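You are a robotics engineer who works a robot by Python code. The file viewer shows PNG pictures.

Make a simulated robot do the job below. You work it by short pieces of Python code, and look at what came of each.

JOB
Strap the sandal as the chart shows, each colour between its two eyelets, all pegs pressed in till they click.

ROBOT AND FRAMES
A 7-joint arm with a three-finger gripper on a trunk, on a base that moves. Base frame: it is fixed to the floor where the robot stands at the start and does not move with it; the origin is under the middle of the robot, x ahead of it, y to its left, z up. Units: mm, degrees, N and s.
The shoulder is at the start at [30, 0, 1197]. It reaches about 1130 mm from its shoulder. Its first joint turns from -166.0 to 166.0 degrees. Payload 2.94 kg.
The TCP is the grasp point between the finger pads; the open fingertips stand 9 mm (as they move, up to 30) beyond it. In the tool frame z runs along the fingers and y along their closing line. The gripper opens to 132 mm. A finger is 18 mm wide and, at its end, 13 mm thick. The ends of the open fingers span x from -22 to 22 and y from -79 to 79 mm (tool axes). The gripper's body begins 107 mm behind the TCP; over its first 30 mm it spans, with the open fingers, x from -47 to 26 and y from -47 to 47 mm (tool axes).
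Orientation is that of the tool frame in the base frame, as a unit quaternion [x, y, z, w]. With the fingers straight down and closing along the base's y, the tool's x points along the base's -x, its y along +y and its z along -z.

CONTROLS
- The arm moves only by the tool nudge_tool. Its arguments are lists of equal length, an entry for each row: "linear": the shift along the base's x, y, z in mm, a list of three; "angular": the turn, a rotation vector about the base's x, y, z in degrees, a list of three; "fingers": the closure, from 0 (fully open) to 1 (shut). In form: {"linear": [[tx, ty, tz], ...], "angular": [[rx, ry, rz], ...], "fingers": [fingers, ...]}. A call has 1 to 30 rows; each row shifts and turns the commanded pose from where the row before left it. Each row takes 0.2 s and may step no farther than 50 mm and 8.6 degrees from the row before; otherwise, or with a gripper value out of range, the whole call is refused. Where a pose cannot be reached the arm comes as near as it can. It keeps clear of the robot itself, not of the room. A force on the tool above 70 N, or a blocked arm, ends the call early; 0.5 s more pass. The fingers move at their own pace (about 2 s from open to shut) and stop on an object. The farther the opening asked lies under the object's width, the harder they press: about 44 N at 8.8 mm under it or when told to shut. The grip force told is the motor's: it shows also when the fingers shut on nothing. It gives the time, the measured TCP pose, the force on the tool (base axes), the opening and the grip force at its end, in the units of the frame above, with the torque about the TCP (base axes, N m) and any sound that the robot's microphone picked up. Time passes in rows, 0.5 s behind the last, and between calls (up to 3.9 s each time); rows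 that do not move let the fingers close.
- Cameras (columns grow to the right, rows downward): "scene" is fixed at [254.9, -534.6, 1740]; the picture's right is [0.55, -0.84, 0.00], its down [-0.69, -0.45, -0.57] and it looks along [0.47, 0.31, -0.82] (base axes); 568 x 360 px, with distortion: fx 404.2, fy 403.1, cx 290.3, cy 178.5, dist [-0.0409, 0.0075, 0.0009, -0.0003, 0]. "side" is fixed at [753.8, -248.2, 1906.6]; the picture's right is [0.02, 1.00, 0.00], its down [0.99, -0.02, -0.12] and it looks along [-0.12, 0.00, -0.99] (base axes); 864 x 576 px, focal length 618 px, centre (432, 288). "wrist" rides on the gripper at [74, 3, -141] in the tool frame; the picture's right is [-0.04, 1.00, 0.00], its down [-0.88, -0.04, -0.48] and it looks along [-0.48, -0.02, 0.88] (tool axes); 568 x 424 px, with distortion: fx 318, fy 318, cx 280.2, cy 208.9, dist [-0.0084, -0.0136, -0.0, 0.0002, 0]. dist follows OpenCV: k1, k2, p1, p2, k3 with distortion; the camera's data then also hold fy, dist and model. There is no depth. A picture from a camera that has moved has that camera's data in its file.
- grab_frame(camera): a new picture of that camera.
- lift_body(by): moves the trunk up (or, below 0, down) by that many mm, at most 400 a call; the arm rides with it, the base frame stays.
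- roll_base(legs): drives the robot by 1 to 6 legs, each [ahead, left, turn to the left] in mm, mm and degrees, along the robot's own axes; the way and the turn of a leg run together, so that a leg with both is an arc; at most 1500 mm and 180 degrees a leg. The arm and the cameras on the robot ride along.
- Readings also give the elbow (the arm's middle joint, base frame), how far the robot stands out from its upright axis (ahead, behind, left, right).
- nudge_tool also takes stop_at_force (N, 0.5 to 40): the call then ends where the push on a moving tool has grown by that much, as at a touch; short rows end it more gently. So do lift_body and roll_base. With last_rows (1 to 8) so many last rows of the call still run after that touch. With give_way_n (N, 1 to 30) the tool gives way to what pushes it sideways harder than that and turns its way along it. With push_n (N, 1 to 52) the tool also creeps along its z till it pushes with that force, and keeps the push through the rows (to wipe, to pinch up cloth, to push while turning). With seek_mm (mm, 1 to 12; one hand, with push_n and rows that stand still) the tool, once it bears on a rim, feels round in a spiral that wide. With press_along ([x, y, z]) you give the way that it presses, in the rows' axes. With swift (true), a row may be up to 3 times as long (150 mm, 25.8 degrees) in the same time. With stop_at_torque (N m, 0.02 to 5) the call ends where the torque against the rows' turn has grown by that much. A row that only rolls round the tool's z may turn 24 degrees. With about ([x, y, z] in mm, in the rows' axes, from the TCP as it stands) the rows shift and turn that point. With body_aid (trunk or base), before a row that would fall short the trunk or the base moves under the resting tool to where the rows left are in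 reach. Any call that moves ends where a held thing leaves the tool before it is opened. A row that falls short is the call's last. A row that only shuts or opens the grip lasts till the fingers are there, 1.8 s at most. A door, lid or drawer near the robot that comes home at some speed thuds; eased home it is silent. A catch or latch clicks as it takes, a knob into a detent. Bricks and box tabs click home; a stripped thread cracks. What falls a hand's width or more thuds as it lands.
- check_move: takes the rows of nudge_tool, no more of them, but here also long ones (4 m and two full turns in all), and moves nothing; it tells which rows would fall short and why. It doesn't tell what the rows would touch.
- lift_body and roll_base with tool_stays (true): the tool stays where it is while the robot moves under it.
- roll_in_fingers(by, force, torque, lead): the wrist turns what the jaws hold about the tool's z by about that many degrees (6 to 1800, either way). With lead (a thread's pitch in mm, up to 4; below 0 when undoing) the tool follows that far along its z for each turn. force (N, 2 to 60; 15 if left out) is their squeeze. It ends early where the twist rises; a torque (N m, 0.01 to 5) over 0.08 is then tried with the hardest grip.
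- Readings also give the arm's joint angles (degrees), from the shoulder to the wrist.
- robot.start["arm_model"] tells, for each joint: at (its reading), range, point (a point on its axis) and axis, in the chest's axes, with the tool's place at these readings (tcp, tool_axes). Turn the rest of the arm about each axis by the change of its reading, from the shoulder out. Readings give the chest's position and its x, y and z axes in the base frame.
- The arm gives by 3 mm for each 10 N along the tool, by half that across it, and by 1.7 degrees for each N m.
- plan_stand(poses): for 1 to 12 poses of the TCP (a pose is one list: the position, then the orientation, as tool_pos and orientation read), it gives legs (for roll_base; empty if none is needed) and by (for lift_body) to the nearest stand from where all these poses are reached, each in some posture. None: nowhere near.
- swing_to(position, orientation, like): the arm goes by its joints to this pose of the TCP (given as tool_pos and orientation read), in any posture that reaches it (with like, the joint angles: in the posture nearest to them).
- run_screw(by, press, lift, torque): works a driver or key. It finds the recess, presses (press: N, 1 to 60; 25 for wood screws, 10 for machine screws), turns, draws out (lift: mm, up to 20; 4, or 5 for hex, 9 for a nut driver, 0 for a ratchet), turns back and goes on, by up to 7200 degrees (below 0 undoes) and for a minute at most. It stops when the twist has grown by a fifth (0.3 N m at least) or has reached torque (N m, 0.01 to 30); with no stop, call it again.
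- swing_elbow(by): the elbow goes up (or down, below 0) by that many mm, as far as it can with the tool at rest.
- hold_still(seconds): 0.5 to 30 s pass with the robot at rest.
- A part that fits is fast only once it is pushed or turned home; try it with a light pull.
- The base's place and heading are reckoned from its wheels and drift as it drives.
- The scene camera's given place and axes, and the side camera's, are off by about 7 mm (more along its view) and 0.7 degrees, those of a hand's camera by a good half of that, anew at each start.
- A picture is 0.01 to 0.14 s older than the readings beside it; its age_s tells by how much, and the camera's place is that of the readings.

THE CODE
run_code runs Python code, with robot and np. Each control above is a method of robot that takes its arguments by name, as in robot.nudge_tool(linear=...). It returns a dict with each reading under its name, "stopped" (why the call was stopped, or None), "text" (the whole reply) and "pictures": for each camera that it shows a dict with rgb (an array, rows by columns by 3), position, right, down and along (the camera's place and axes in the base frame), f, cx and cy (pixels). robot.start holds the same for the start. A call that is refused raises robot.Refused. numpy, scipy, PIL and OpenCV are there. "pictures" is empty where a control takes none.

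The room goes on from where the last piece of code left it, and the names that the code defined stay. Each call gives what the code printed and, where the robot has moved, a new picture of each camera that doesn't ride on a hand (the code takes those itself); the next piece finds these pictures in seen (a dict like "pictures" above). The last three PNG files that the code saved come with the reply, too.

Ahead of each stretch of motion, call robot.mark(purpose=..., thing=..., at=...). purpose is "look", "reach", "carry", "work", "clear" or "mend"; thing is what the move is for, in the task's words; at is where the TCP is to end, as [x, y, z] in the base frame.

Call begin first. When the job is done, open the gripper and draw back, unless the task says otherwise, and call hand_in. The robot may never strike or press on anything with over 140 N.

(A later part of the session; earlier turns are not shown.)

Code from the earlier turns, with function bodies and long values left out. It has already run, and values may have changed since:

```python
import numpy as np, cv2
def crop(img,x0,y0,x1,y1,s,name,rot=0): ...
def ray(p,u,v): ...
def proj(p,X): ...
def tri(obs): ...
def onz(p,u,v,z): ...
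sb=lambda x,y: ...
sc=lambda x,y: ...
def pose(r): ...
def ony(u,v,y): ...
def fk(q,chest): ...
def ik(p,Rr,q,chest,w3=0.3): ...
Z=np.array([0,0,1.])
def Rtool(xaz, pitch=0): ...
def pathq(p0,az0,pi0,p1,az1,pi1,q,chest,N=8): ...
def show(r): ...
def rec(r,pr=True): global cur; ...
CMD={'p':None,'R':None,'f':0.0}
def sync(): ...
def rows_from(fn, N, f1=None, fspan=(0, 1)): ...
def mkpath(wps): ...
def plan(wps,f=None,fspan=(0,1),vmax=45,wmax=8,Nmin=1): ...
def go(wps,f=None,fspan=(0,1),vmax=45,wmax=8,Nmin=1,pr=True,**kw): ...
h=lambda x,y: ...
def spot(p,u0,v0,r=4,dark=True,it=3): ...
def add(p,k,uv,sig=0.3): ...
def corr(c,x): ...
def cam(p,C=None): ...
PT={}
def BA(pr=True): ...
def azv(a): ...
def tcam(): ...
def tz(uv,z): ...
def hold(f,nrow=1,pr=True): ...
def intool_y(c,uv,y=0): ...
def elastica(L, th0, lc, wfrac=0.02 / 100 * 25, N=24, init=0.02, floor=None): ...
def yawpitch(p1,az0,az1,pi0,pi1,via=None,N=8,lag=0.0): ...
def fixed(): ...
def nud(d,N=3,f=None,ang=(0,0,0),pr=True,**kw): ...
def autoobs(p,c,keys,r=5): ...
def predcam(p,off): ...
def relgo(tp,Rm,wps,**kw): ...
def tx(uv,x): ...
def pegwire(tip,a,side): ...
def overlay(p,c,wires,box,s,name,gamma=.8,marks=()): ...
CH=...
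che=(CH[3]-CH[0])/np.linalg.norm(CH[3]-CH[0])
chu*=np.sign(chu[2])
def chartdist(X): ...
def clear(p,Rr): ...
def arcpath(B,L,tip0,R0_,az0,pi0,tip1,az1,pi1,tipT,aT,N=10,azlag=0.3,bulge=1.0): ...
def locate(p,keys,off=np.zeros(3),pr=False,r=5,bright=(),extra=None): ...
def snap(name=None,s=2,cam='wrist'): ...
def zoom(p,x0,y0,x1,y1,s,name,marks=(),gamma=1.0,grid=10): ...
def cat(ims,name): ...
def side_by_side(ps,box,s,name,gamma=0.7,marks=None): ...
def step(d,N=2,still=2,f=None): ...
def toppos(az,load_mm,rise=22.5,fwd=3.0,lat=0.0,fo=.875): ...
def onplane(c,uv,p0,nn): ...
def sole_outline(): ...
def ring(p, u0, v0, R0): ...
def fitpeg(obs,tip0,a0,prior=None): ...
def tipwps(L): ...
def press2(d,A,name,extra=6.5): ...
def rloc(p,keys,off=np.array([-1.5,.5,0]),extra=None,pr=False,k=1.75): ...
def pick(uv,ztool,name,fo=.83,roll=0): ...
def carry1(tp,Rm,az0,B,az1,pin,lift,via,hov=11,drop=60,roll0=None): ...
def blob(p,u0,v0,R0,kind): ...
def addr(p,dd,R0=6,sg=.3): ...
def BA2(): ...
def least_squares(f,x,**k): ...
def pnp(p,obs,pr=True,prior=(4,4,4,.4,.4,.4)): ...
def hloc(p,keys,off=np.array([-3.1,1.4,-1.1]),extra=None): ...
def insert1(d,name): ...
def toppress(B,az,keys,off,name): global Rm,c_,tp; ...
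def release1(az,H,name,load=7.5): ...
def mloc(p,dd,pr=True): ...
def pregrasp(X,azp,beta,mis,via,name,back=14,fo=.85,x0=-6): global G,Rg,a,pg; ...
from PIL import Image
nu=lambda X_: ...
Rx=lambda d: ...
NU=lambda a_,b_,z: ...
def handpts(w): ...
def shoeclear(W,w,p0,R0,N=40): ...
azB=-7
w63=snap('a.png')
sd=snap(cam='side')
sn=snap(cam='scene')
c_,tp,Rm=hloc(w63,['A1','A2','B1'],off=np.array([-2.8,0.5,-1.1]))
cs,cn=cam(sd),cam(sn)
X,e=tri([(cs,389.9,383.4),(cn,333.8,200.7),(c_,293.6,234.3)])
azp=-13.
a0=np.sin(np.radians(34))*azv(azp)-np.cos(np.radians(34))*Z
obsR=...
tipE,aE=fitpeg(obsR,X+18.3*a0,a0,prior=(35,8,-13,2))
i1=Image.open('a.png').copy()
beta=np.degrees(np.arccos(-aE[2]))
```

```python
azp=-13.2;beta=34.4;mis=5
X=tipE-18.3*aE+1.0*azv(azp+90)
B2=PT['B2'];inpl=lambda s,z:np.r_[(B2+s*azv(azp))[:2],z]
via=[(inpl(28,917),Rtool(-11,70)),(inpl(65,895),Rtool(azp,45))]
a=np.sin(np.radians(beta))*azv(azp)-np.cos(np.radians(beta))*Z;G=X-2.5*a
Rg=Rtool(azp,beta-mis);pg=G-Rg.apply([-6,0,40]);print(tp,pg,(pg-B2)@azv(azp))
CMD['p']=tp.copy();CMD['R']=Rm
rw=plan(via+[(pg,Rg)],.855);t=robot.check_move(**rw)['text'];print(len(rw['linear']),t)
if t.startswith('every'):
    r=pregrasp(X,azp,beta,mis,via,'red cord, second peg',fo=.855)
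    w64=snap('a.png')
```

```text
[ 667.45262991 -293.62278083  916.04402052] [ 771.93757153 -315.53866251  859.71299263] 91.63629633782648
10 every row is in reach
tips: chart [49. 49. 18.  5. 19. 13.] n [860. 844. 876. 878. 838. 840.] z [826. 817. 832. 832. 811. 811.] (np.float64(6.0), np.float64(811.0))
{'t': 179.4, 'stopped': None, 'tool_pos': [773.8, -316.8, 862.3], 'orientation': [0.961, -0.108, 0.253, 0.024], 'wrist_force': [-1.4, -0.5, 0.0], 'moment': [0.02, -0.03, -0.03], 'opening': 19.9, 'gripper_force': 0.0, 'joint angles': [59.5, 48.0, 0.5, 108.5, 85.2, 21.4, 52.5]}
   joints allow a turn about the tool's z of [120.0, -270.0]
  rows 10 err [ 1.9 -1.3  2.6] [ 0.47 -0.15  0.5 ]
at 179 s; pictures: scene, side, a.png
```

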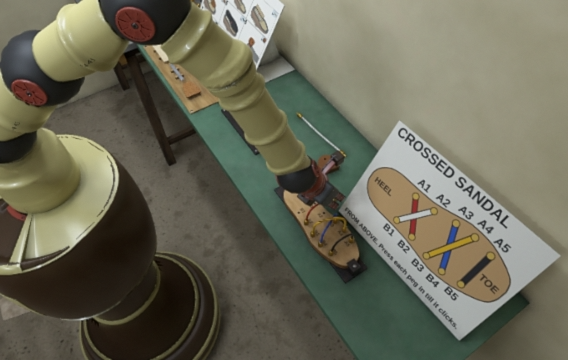

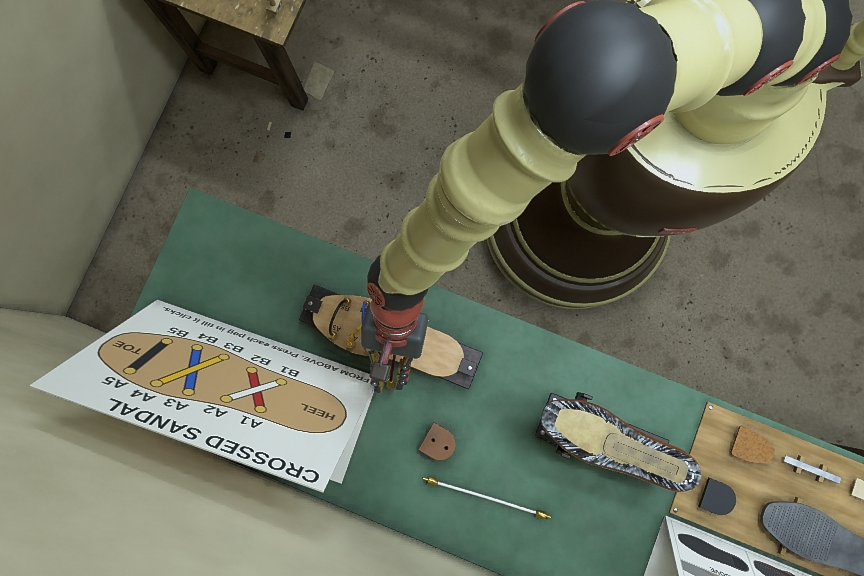

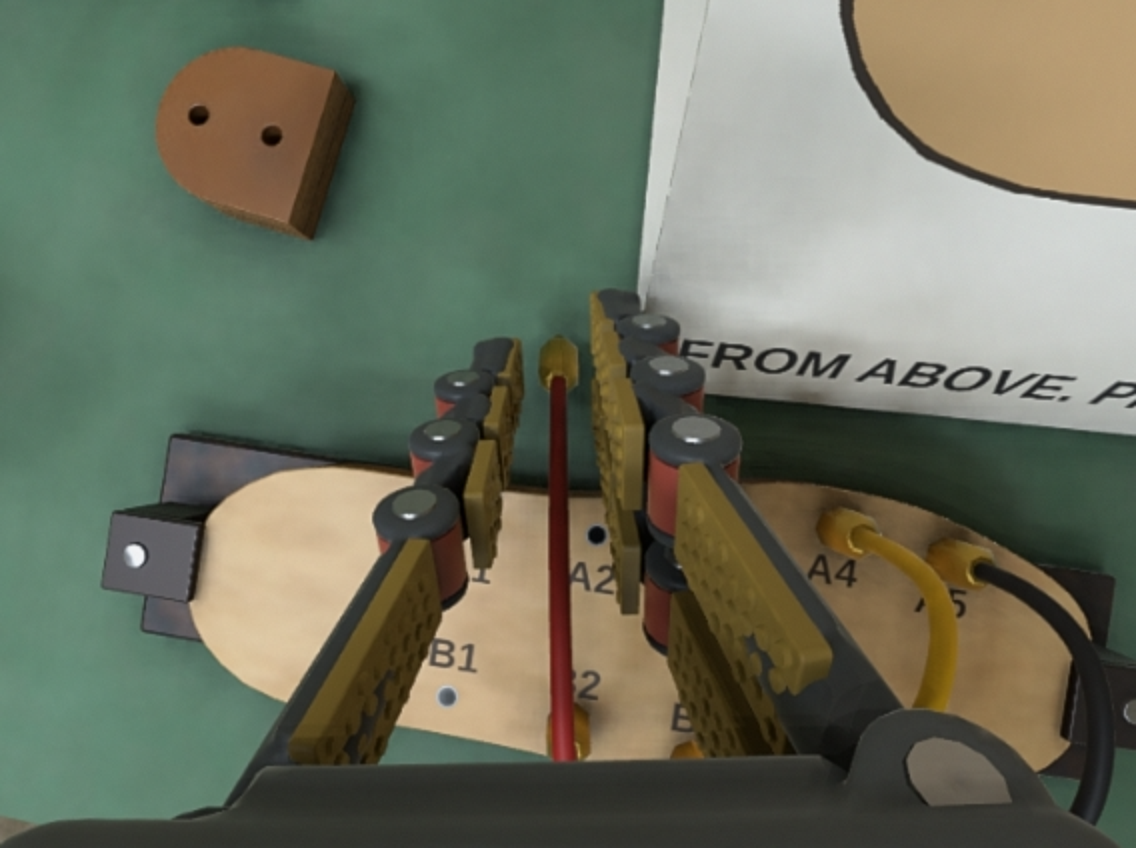

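```python
c_,tp,Rm=rloc(w64,['A2','B1'],off=np.array([-2,1,-1]),extra={'bH':np.array(h(135,555)),'heelh1':np.array(h(271,135)),'heelh2':np.array(h(198,115))},pr=True)
print(tp,pg,(Rm*Rg.inv()).as_rotvec(degrees=True))
print('tip',Rm.inv().apply(tipE-tp),'a',Rm.inv().apply(aE),'G',Rm.inv().apply(tipE-20.8*aE-tp))
overlay(w64,c_,pegwire(tipE,aE,azv(77)),(255,155,305,205),14,'a.png')
cat([Image.open('a.png').copy(),zoom(w64,255,155,305,205,14,None,gamma=.7)],'a.png')
```

```text
pnp [-4.15 -0.28  0.73  0.02  0.11  0.02] sd [0.75 1.1  0.61] res {'A2': 0.1, 'B1': 0.0, 'bH': 0.5, 'heelh1': 0.5, 'heelh2': 0.3}
  rloc res {'A2': 0.1, 'B1': 0.0} off [-4.1 -0.3  0.7]
[ 771.03112665 -316.58585206  861.9502911 ] [ 771.93757153 -315.53866251  859.71299263] [ 0.3729649  -0.10873679  0.49096622]
tip [-4.74108106  0.46501913 62.98176668] a [0.08715447 0.01450659 0.99608918] G [-6.5538941   0.16328203 42.26311172]
at 179 s; pictures: a.png
```

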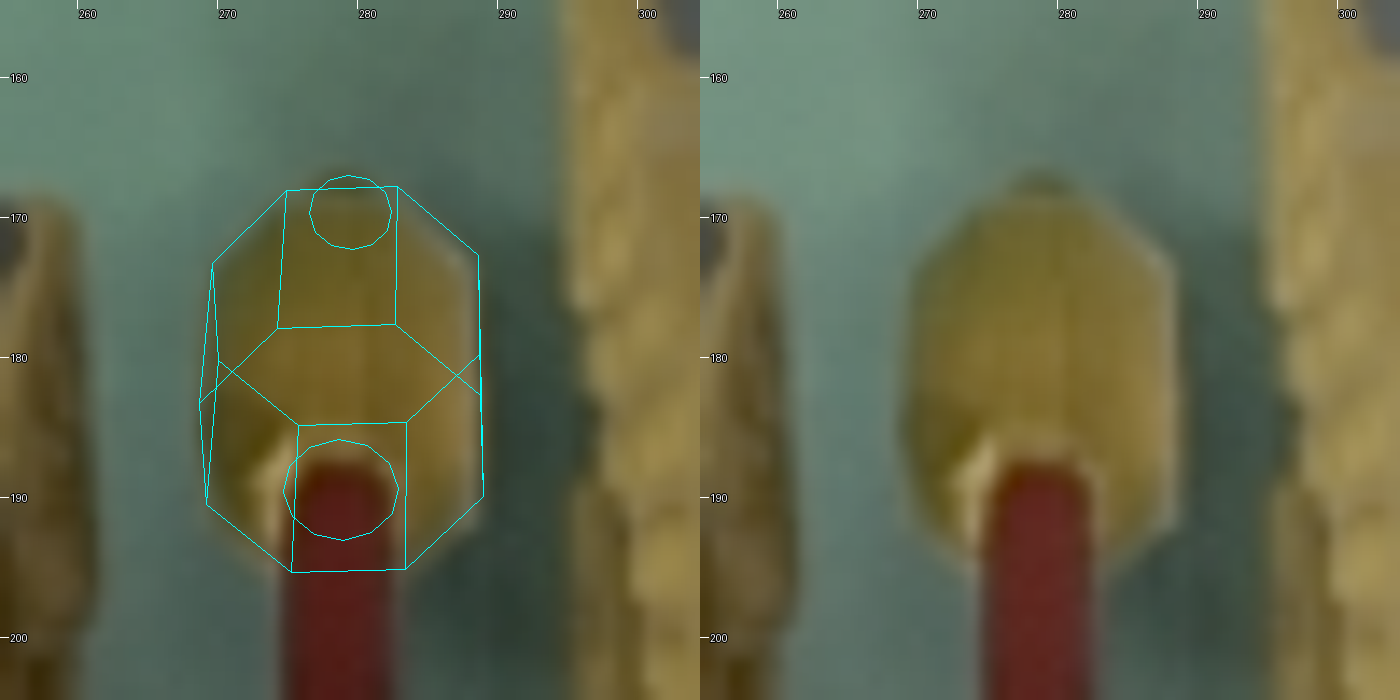

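```python
dT=np.array([-1.2,-0.7,16.2]);d=Rm.apply(dT);pf=tp+d
tips=pf+Rm.apply([[x,y,30] for x,y in((9,-23),(-9,-23),(22,10),(22,23),(-22,10),(-22,23))])
print(chartdist(tips).round(1),tips[:,2].round(),clear(pf,Rm))
robot.mark(purpose='reach',thing='red cord, second peg',at=pf.tolist())
lin=[(d*k).tolist() for k in(.4,.4,.2)]+[[0,0,0]]*2
r=rec(robot.nudge_tool(linear=lin,angular=[[0,0,0]]*5,fingers=[.855,.855,.855,1,1],stop_at_force=6));CMD['f']=1
w65=snap()
tipT=np.array([-3.7,0,46.7])
overlay(w65,tcam(),pegwire(tipT,[.11,0,1],[0,1,0]),(255,160,305,215),14,'a.png')
cat([Image.open('a.png').copy(),zoom(w65,255,160,305,215,14,None,gamma=.7)],'a.png')
```

```text
[49.4 48.8 18.   5.1 19.5 12.7] [826. 817. 832. 832. 810. 810.] (np.float64(6.0), np.float64(810.0))
{'t': 181.9, 'stopped': None, 'tool_pos': [780.9, -315.7, 846.3], 'orientation': [0.961, -0.107, 0.253, 0.023], 'wrist_force': [0.8, 0.4, -0.3], 'moment': [0.0, -0.03, 0.04], 'opening': 11.9, 'gripper_force': 44.2, 'joint angles': [58.8, 49.5, 1.2, 106.9, 87.1, 21.1, 51.1]}
   mean force [0.06, 0.02, -0.33]
   joints allow a turn about the tool's z of [120.0, -270.0]
at 182 s; pictures: scene, side, a.png
```

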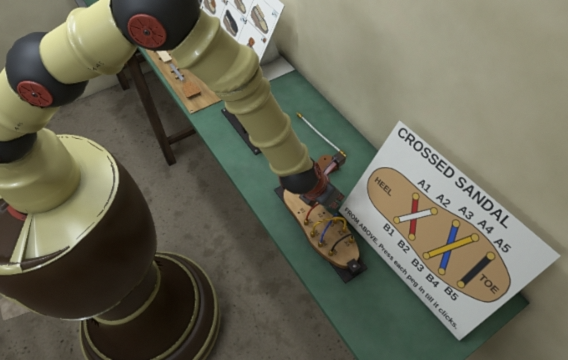

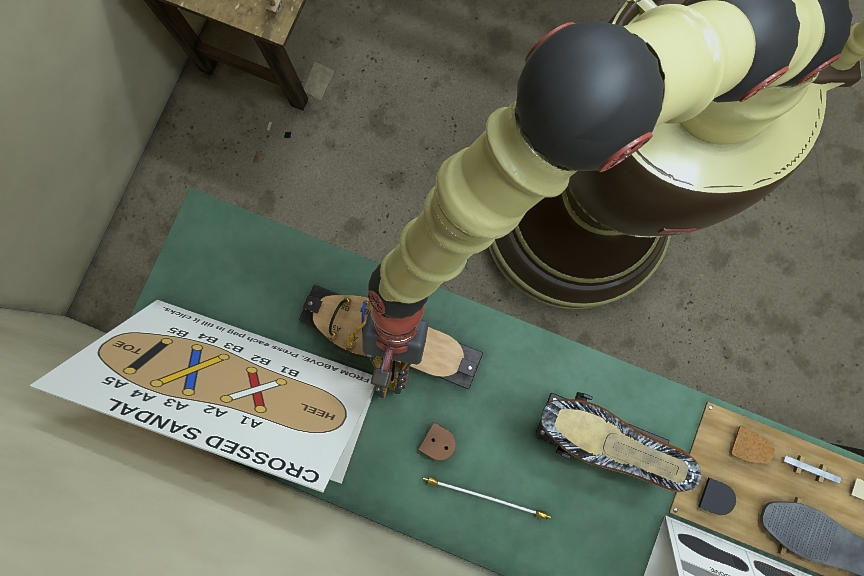

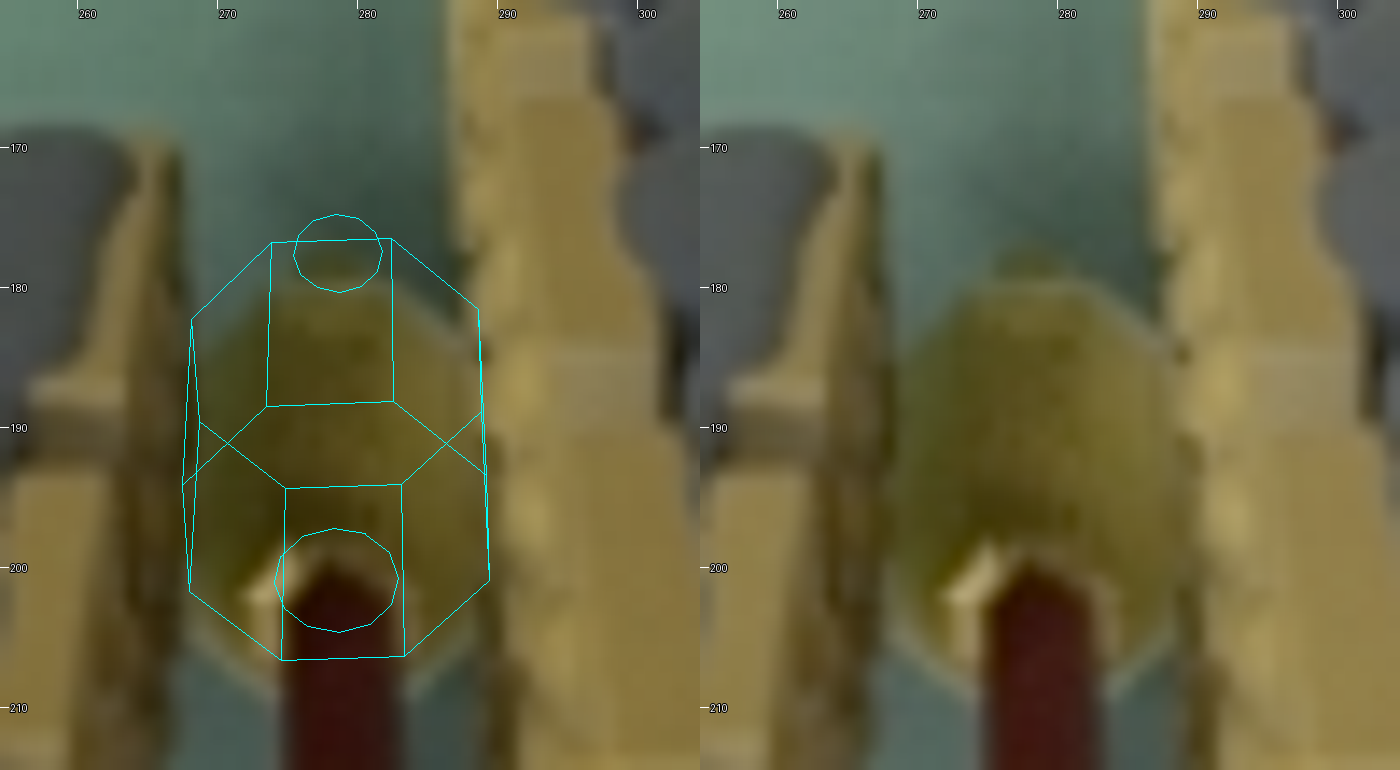

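```python
tipT=np.array([-5.0,-0.1,46.7]);tp=pf
t0=tp+Rm.apply(tipT);print(t0)
azE=11
L=[((793,-317,823),-9,24),((777,-301,845),0,11),(PT['A1']+[5,-1,16],9,-3),(PT['A1']+[0,0,11],azE,-7)]
W=tipwps(L);CMD['p']=tp.copy();CMD['R']=Rm
print([clear(*w_) for w_ in W])
rw=plan(W,1,vmax=25,wmax=5.5);t=robot.check_move(**rw)['text'];print(len(rw['linear']),t)
if t.startswith('every') and min(clear(*w_)[0] for w_ in W)>8:
    robot.mark(purpose='carry',thing='red cord, second peg to A1',at=W[-1][0].tolist())
    r=relgo(tp,Rm,W,f=1,vmax=25,wmax=5.5)
    w66=snap('a.png')
```

```text
[ 796.16741957 -321.0333027   804.12402578]
[(np.float64(11.0), np.float64(831.0)), (np.float64(33.0), np.float64(858.0)), (np.float64(56.0), np.float64(863.0)), (np.float64(56.0), np.float64(856.0))]
10 every row is in reach
{'t': 184.7, 'stopped': None, 'tool_pos': [760.9, -280.8, 887.9], 'orientation': [0.994, 0.093, -0.061, 0.005], 'wrist_force': [-0.3, -0.2, -0.2], 'moment': [0.0, -0.04, 0.03], 'opening': 11.9, 'gripper_force': 43.8, 'joint angles': [47.3, 51.9, -8.4, 100.4, -9.3, 40.1, 129.2]}
   joints allow a turn about the tool's z of [40.0, -300.0]
  rows 10 err [ 4.2  0.6 -0.4] [ 0.08  0.03 -0.31]
at 185 s; pictures: scene, side, a.png
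```

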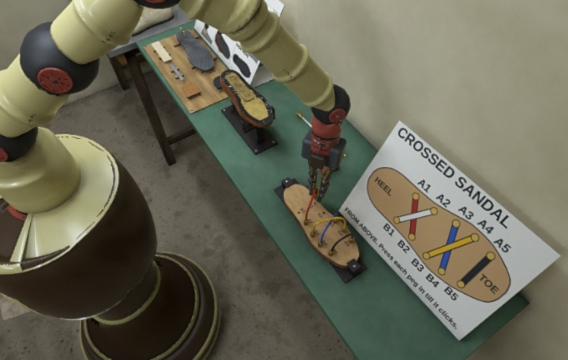

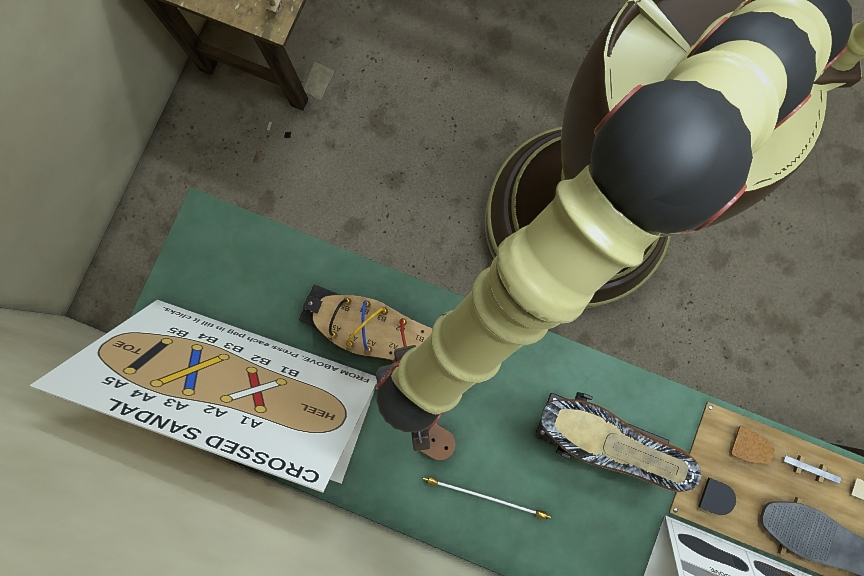

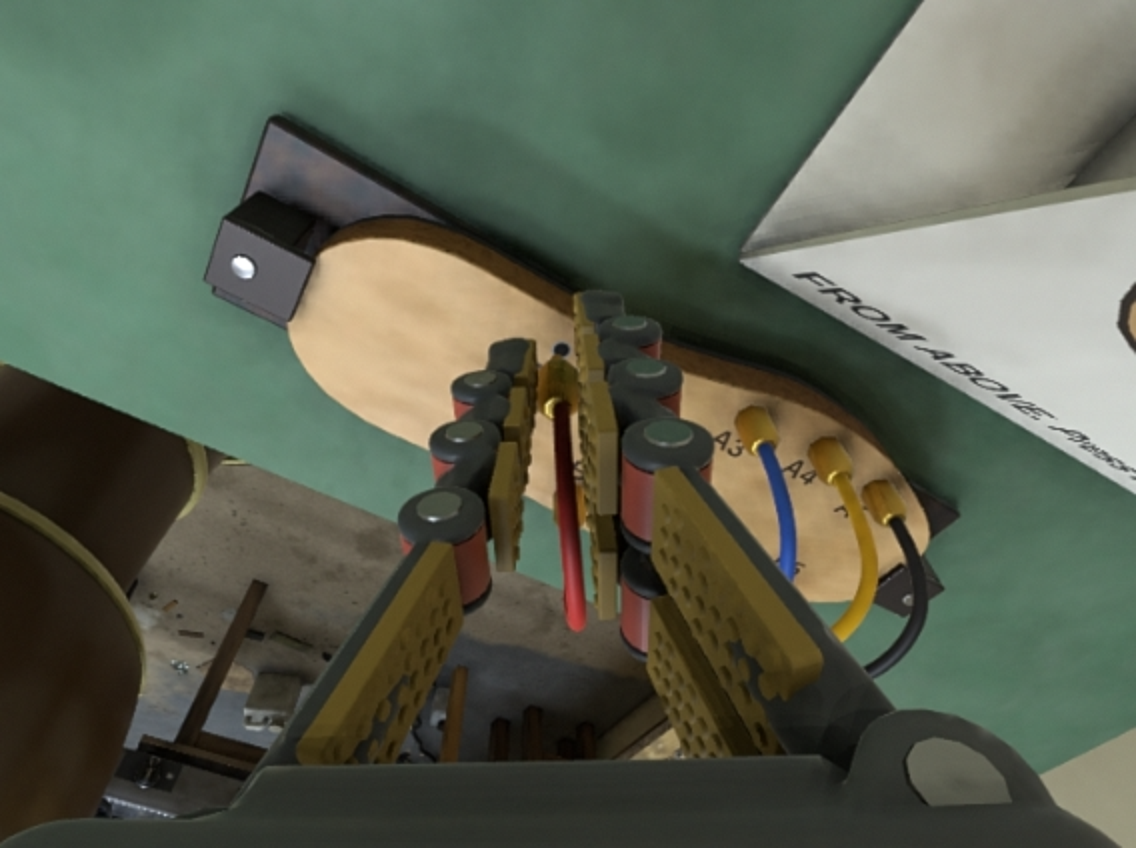

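```python
c_,tp,Rm=rloc(w66,['A1'],off=np.array([-3.5,0,0]),extra={'bH':np.array(h(243,267)),'bT':np.array(h(907.5,599))},pr=True)
tipW=tp+Rm.apply(tipT);d=PT['A1']-tipW;print('d',d,'axis',Rm.apply([.12,0,1]),'A1 in tool',Rm.inv().apply(PT['A1']-tp),tp,W[-1][0])
overlay(w66,tcam(),pegwire(tipT,[.12,0,1],[0,1,0]),(255,160,305,215),12,'a.png',marks=proj(c_,[PT['A1']]));i1=Image.open('a.png').copy()
overlay(w66,c_,sum([pegwire(PT[k]-[0,0,11],[0,0,-1],[0,1,0]) for k in('A3','A4','A5')],[]),(360,190,480,310),6,'a.png',marks=proj(c_,[PT['bT']]))
cat([i1,Image.open('a.png').copy()],'a.png');print(proj(c_,CH[0]),h(740,262))
```

```text
pnp [-0.83  1.21  1.36 -0.23  0.08  0.16] sd [1.16 1.01 1.04] res {'A1': 0.2, 'bH': 1.3, 'bT': 0.6}
  rloc res {'A1': 0.2} off [-0.8  1.2  1.4]
d [ -2.63076985  -1.64155073 -11.12725654] axis [-0.0055087  -0.00468757 -1.00714829] A1 in tool [-6.47754677  0.9699908  58.10629002] [ 759.456761   -279.54312837  888.43765529] [ 756.69919045 -281.37419289  888.34804202]
[[368.02272174 125.88386598]] (369.75, 130.75)
at 185 s; pictures: a.png
```

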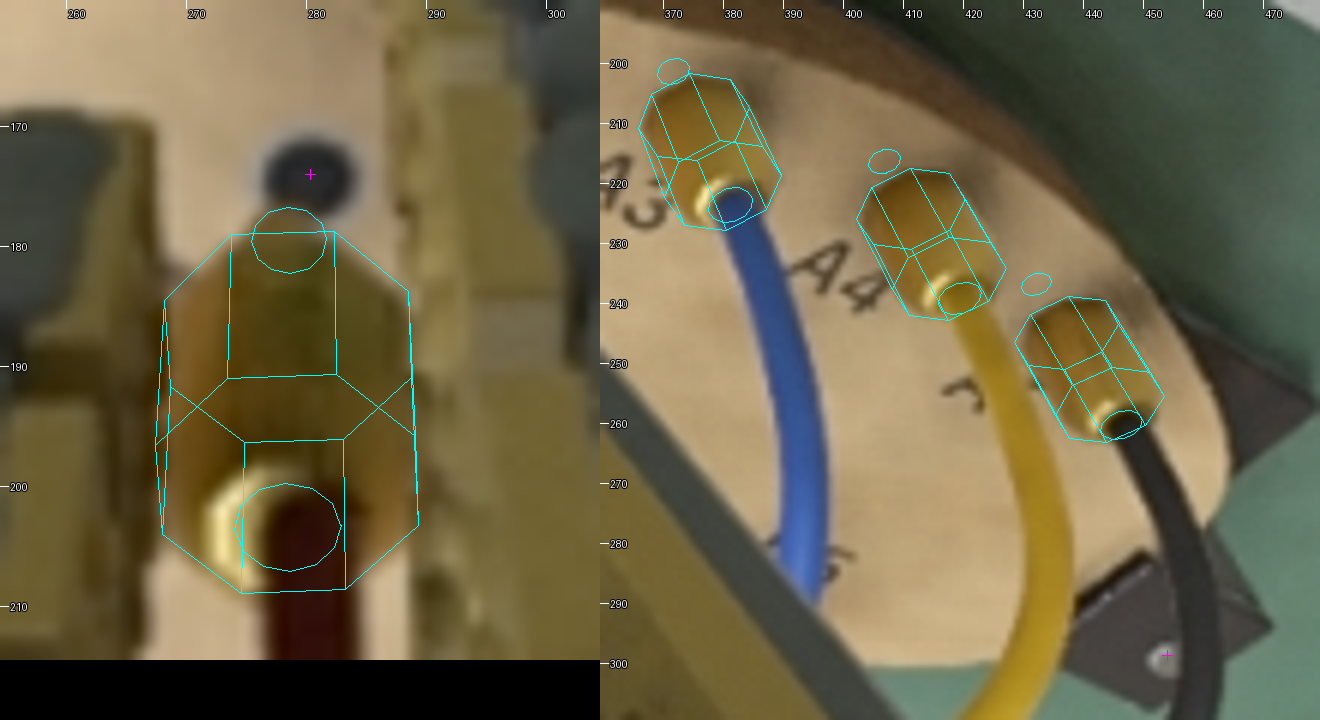

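```python
d=np.array([-2.5,-1.6,-11.3])
r=press2(d,'A1','red cord, press peg into A1')
w67=snap('a.png')
```

```text
{'t': 186.6, 'stopped': None, 'tool_pos': [757.3, -282.8, 862.0], 'orientation': [0.994, 0.093, -0.066, 0.005], 'wrist_force': [-4.1, 2.5, 12.0], 'moment': [0.03, 0.25, 0.0], 'opening': 11.9, 'gripper_force': 43.9, 'joint angles': [47.5, 54.0, -7.4, 99.0, -9.9, 38.7, 129.8]}
   joints allow a turn about the tool's z of [40.0, -300.0]
   heard snap
at 187 s; pictures: scene, side, a.png
```

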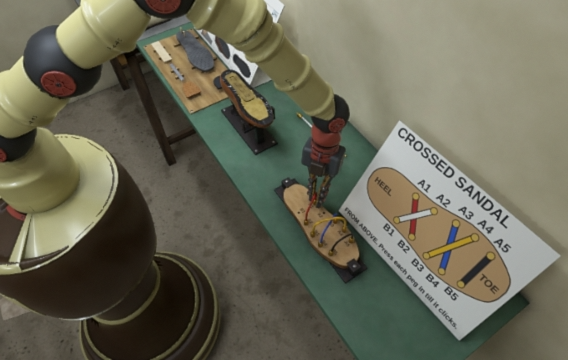

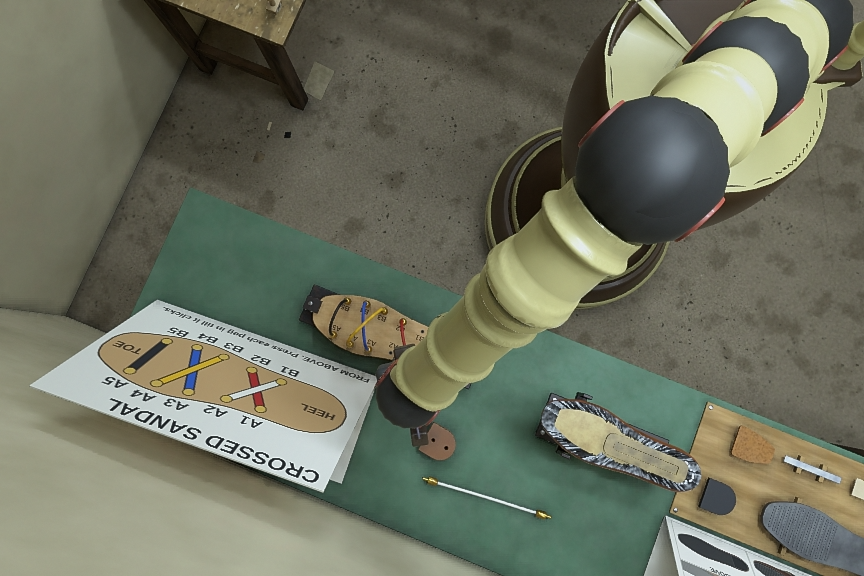

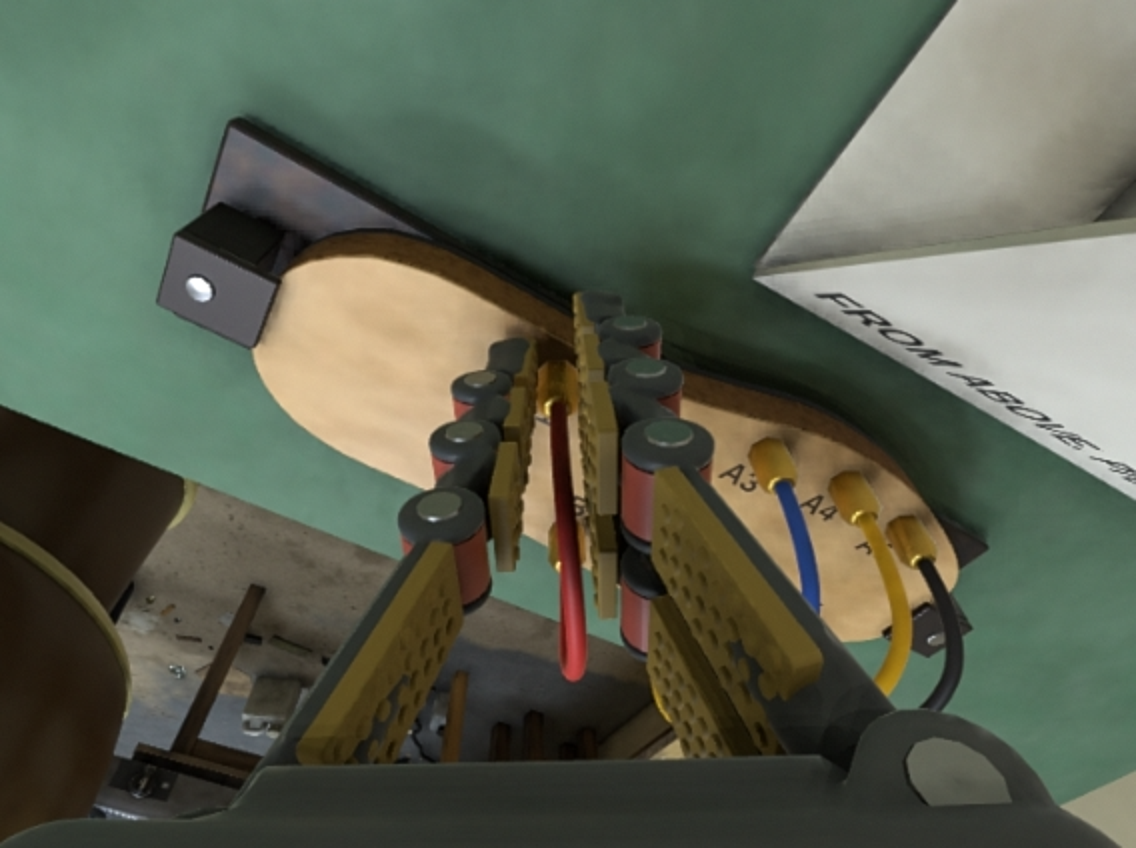

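```python
tp=tp+d+[0,0,-11.5];print(tp,cur['tool_pos'])
sd=snap(cam='side');cs=cam(sd)
w0=PT['wh0t'];print(w0,proj(cs,w0))
zoom(sd,412,465,482,510,14,'a.png',proj(cs,[w0]+[w0+s*azv(72) for s in(28,60)]),.8)
azW=72;pH=np.r_[(w0+29.3*azv(azW))[:2],844];RW=Rtool(azW,0)
p0=tp+[0,0,-0.5];p1=p0+[5,1,32]
W=[(p1+[40,12,20],Rtool(20,-4)),(np.array([885,-248,908.]),Rtool(48,0)),(pH+[-8,-1,28],Rtool(azW-2,0)),(pH,RW)]
print([clear(*w_) for w_ in W])
CMD['p']=p0.copy();CMD['R']=Rm
rw=plan([(p1,Rm)]+W,.83);print(len(rw['linear']),robot.check_move(**rw)['text'])
```

```text
[ 756.956761   -281.14312837  865.63765529] [757.3, -282.8, 862.0]
[ 949.10449672 -268.46363023  806.07661166] [[422.07419316 478.01330557]]
[(np.float64(68.0), np.float64(886.0)), (np.float64(68.0), np.float64(878.0)), (np.float64(106.0), np.float64(842.0)), (np.float64(108.0), np.float64(814.0))]
11 every row is in reach
at 187 s; pictures: scene, side, a.png
```

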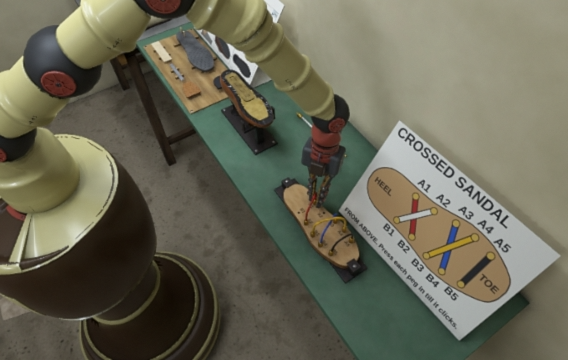

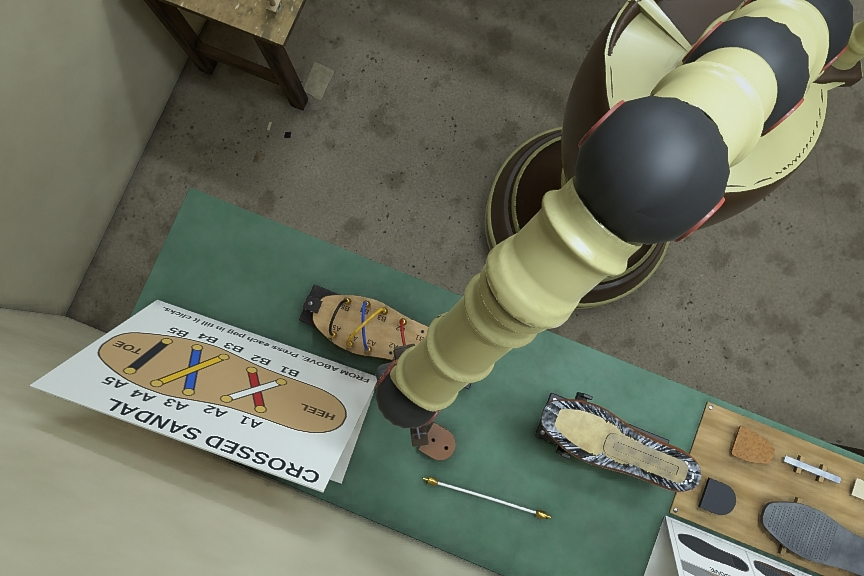

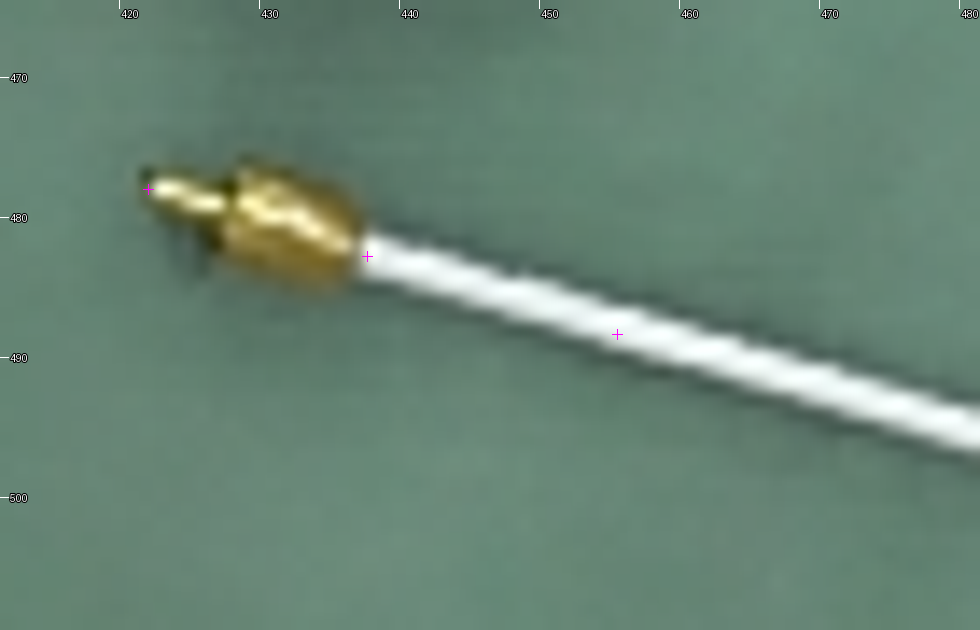

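```python
p0=np.array([tp[0],tp[1],864.4]);p1=p0+[5,1,32]
robot.mark(purpose='clear',thing='red cord at A1',at=p1.tolist())
lin=[[0,0,5],[0,0,0],[1.2,.2,10],[3.8,.8,22]]
r=rec(robot.nudge_tool(linear=lin,angular=[[0,0,0]]*4,fingers=[1,.85,.85,.85]));CMD['f']=.85
if not r['stopped'] and r.get('heard') is None:
    robot.mark(purpose='reach',thing='white cord, first peg',at=(pH-[0,0,13]).tolist())
    r=relgo(p1,Rm,W,f=.83,vmax=40)
    w68=snap('a.png')
```

```text
{'t': 188.3, 'stopped': None, 'tool_pos': [762.6, -280.8, 896.4], 'orientation': [0.994, 0.093, -0.059, 0.006], 'wrist_force': [0.5, -0.2, 0.8], 'moment': [-0.01, 0.01, 0.02], 'opening': 20.0, 'gripper_force': 0.0, 'joint angles': [47.3, 50.8, -7.8, 100.0, -8.8, 40.6, 129.0]}
   joints allow a turn about the tool's z of [40.0, -300.0]
{'t': 190.9, 'stopped': None, 'tool_pos': [956.9, -241.6, 844.2], 'orientation': [0.809, 0.587, -0.001, -0.003], 'wrist_force': [0.0, -1.1, -0.6], 'moment': [-0.02, 0.01, -0.02], 'opening': 21.3, 'gripper_force': 0.1, 'joint angles': [36.3, 65.2, -8.3, 77.2, 0.0, 45.8, 71.8]}
   joints allow a turn about the tool's z of [100.0, -240.0]
  rows 11 err [-1.3 -1.   0.2] [ 0.21  0.29 -0.07]
at 191 s; pictures: scene, side, a.png
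```

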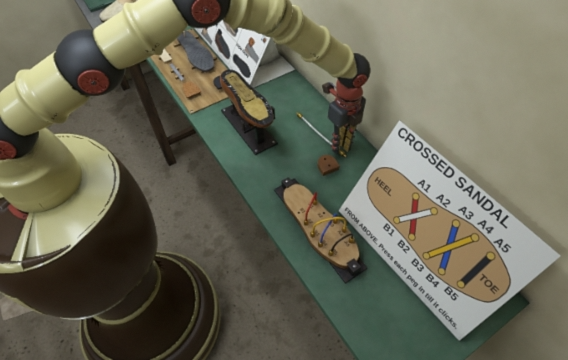

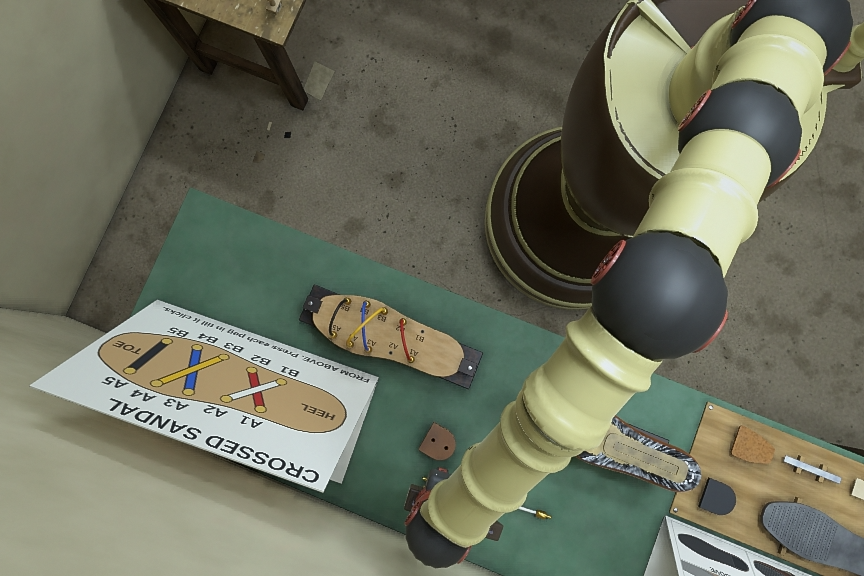

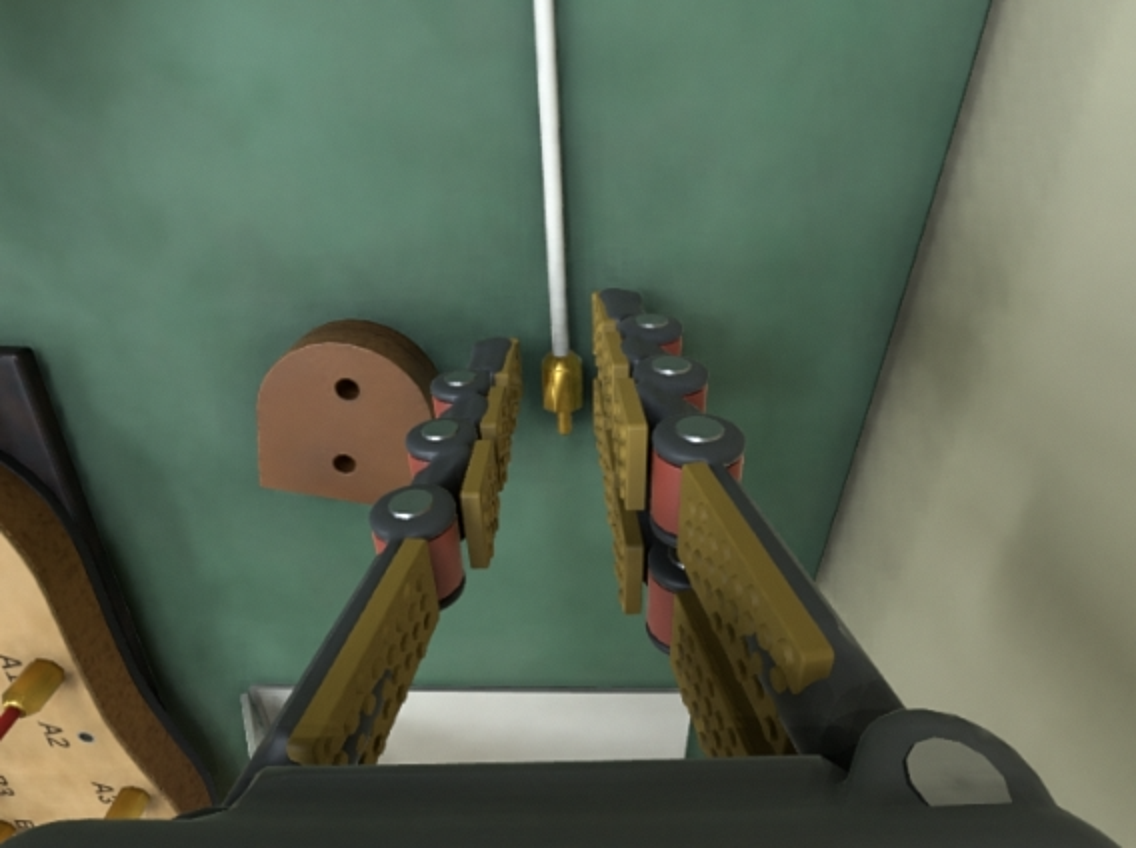

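```python
zoom(w68,258,165,298,225,12,'a.png',gamma=.8)
c_,tp,Rm=pnp(w68,{'heelh1':h(343.5,463),'heelh2':h(346.5,389),'A2':h(85.5,738),'wh0t':h(565,432.5)})
print(tp,pH,(Rm*RW.inv()).as_rotvec(degrees=True))
T=onz(c_,*h(565,433),806.2);J=onz(c_,*h(559.5,350),806.2);K=onz(c_,*h(553,200),805)
print('tip in tool',Rm.inv().apply(T-tp),'az',np.degrees(np.arctan2(*(J-T)[1::-1])),np.degrees(np.arctan2(*(K-T)[1::-1])))
```

```text
pnp [-1.53 -1.5   0.24  0.1  -0.18  0.13] sd [0.69 1.14 1.41] res {'heelh1': 0.2, 'heelh2': 0.1, 'A2': 0.0, 'wh0t': 0.2}
[ 956.1739829  -241.98918394  844.80896756] [ 958.15869465 -240.59767431  844.        ] [0.32826847 0.00390668 0.02181078]
tip in tool [-27.81344399   1.35981045  38.45612763] az 73.19406288968571 72.48284170696266
at 191 s; pictures: a.png
```

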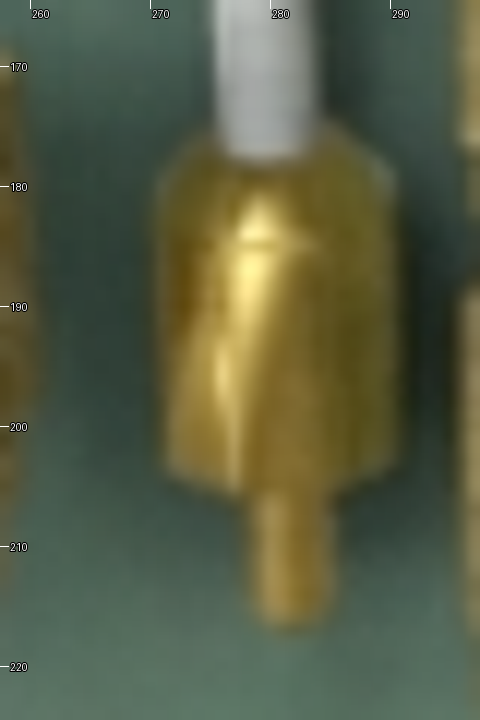

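```python
d=pick((281.9,216.6),38.5,'white cord, first peg')
w69=snap()
zoom(w69,250,170,310,245,12,'a.png',gamma=.8)
```

```text
tip in tool [-28.1   1.1  38.5] move [  1.7   1.1 -14. ]
{'t': 194.1, 'stopped': None, 'tool_pos': [959.0, -240.3, 828.9], 'orientation': [0.81, 0.587, -0.001, -0.003], 'wrist_force': [0.5, -0.7, 0.5], 'moment': [0.01, 0.0, 0.01], 'opening': 12.0, 'gripper_force': 26.8, 'joint angles': [36.0, 66.5, -7.8, 76.1, 0.1, 45.2, 72.1]}
   mean force [-0.14, -0.27, -0.01]
   joints allow a turn about the tool's z of [100.0, -240.0]
   a touch in row 7; it went on from row 8
at 194 s; pictures: scene, side, a.png
```

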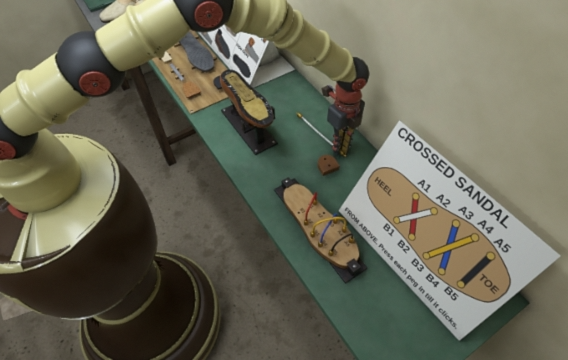

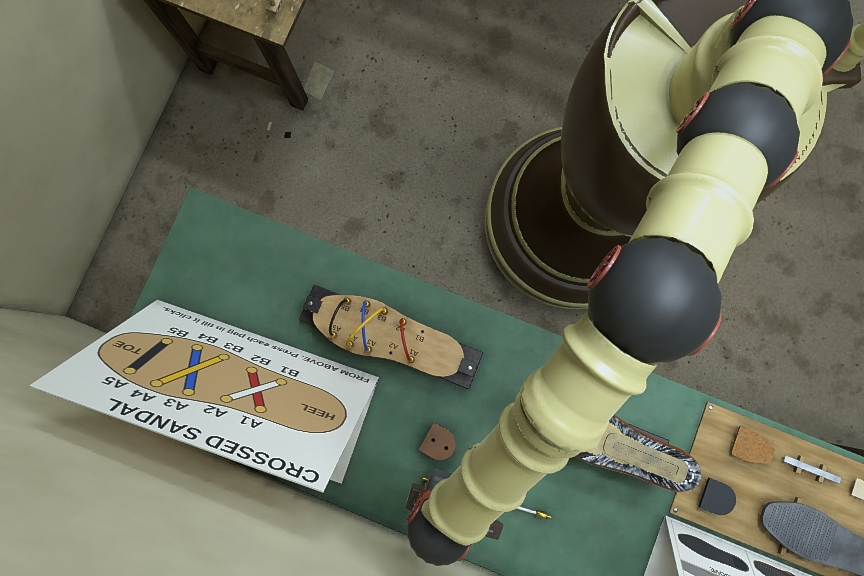

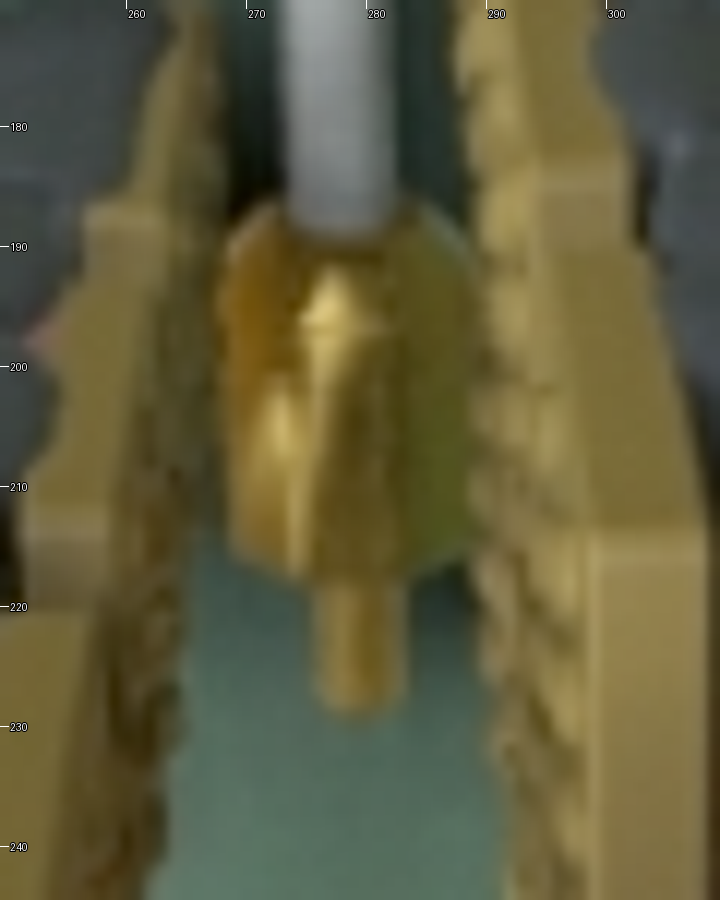

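```python
tp=tp+d*[1,1,0]+[0,0,-14.4];print(nu(tp))
pin=tz((279.4,229.4),24.7);print('pin',pin)
azB=-1.5
W=carry1(tp,Rm,72,'B1',azB,pin,[NU(977,127,880),NU(966,142,935)],[NU(915,150,992),NU(825,95,990)],drop=62)
def freeend(p,Rr):
    zt=Rr.apply([0,0,1]);pit=np.degrees(np.arccos(-zt[2]));y=Rr.apply([0,1,0]);f_=np.cross(Z,y);f_/=np.linalg.norm(f_)
    return p+24.7*zt+np.interp(pit,[0,45,90],[84,108,115])*f_-np.interp(pit,[0,45,90],[164,122,74])*Z
print([nu(w_[0]).round().tolist() for w_ in W][::2]);print('free',[nu(freeend(*w_)).round().tolist() for w_ in W][::2]);print([tuple(map(float,clear(*w_))) for w_ in W][::2])
print(shoeclear(W,12,tp,Rm)[::3])
CMD['p']=tp.copy();CMD['R']=Rm
rw=plan(W,.96,vmax=38,wmax=6.5);print(len(rw['linear']));print(robot.check_move(**{k:v[:30] for k,v in rw.items()})['text'])
Rg=W[-1][1];print('B2 in tool',Rg.inv().apply(PT['B2']-W[-1][0]),'A1',Rg.inv().apply(PT['A1']-W[-1][0]))
```

```text
[980.1 123.2 830.4]
pin [-29.1653606   -0.47456968  24.7       ]
[[979.0, 124.0, 856.0], [974.0, 133.0, 905.0], [966.0, 142.0, 935.0], [942.0, 152.0, 975.0], [915.0, 150.0, 992.0], [882.0, 133.0, 992.0], [837.0, 103.0, 990.0], [816.0, 88.0, 989.0], [772.0, 48.0, 977.0], [735.0, 11.0, 955.0], [724.0, -0.0, 934.0], [724.0, -0.0, 901.0]]
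free [[974.0, 208.0, 667.0], [969.0, 216.0, 716.0], [962.0, 226.0, 746.0], [952.0, 246.0, 798.0], [940.0, 251.0, 824.0], [926.0, 238.0, 837.0], [907.0, 207.0, 852.0], [898.0, 188.0, 860.0], [875.0, 134.0, 868.0], [856.0, 77.0, 866.0], [855.0, 47.0, 860.0], [855.0, 47.0, 827.0]]
[(109.0, 826.0), (121.0, 875.0), (130.0, 905.0), (114.0, 942.0), (108.0, 956.0), (111.0, 955.0), (146.0, 954.0), (145.0, 953.0), (139.0, 945.0), (140.0, 928.0), (135.0, 879.0), (119.0, 846.0)]
[112, 131, 142, 127, 110, 102, 103, 116, 139, 167, 192, 207, 209, 209]
28
every row is in reach
B2 in tool [-40.18642526  32.91155404   9.03878859] A1 [-40.18791199  18.59665435  72.50052192]
at 194 s; pictures: scene, side
```

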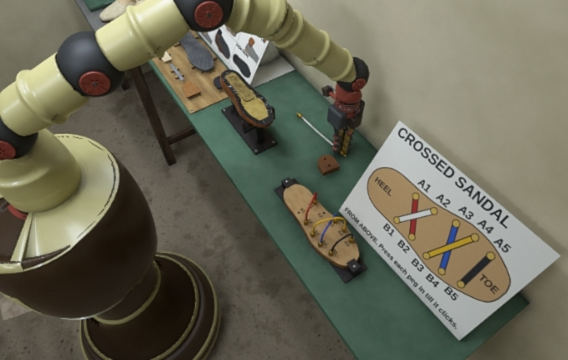

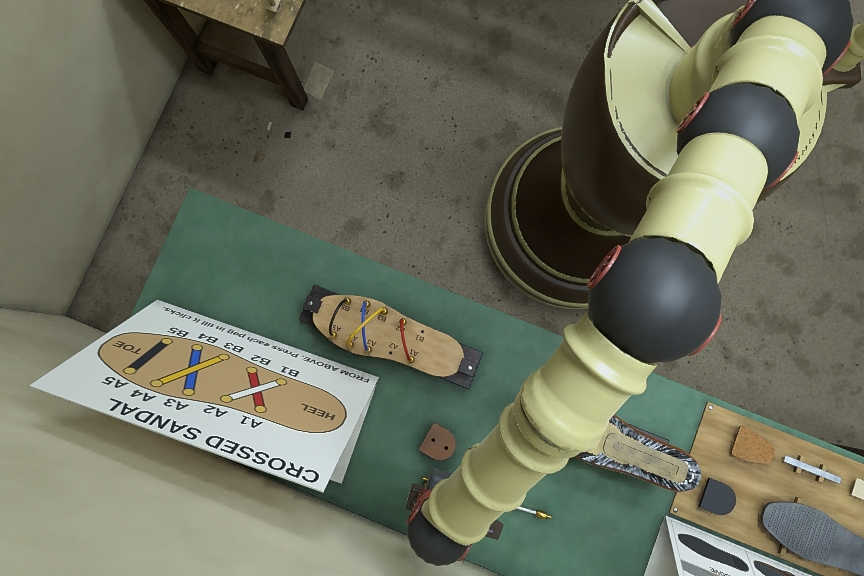

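```python
robot.mark(purpose='carry',thing='white cord, first peg to B1',at=W[-1][0].tolist())
r=relgo(tp,Rm,W,f=.96,vmax=38,wmax=6.5)
w70=snap('a.png')
```

```text
{'t': 200.2, 'stopped': None, 'tool_pos': [677.0, -262.1, 873.0], 'orientation': [0.709, -0.008, 0.706, 0.006], 'wrist_force': [-0.6, -1.2, 0.0], 'moment': [-0.01, 0.03, 0.03], 'opening': 12.0, 'gripper_force': 25.7, 'joint angles': [83.6, 64.5, 14.8, 103.1, 97.6, 90.1, -2.5]}
   joints allow a turn about the tool's z of [170.0, -170.0]
  rows 28 err [2.8 0.7 1.2] [0.17 0.24 0.37]
at 201 s; pictures: scene, side, a.png
```

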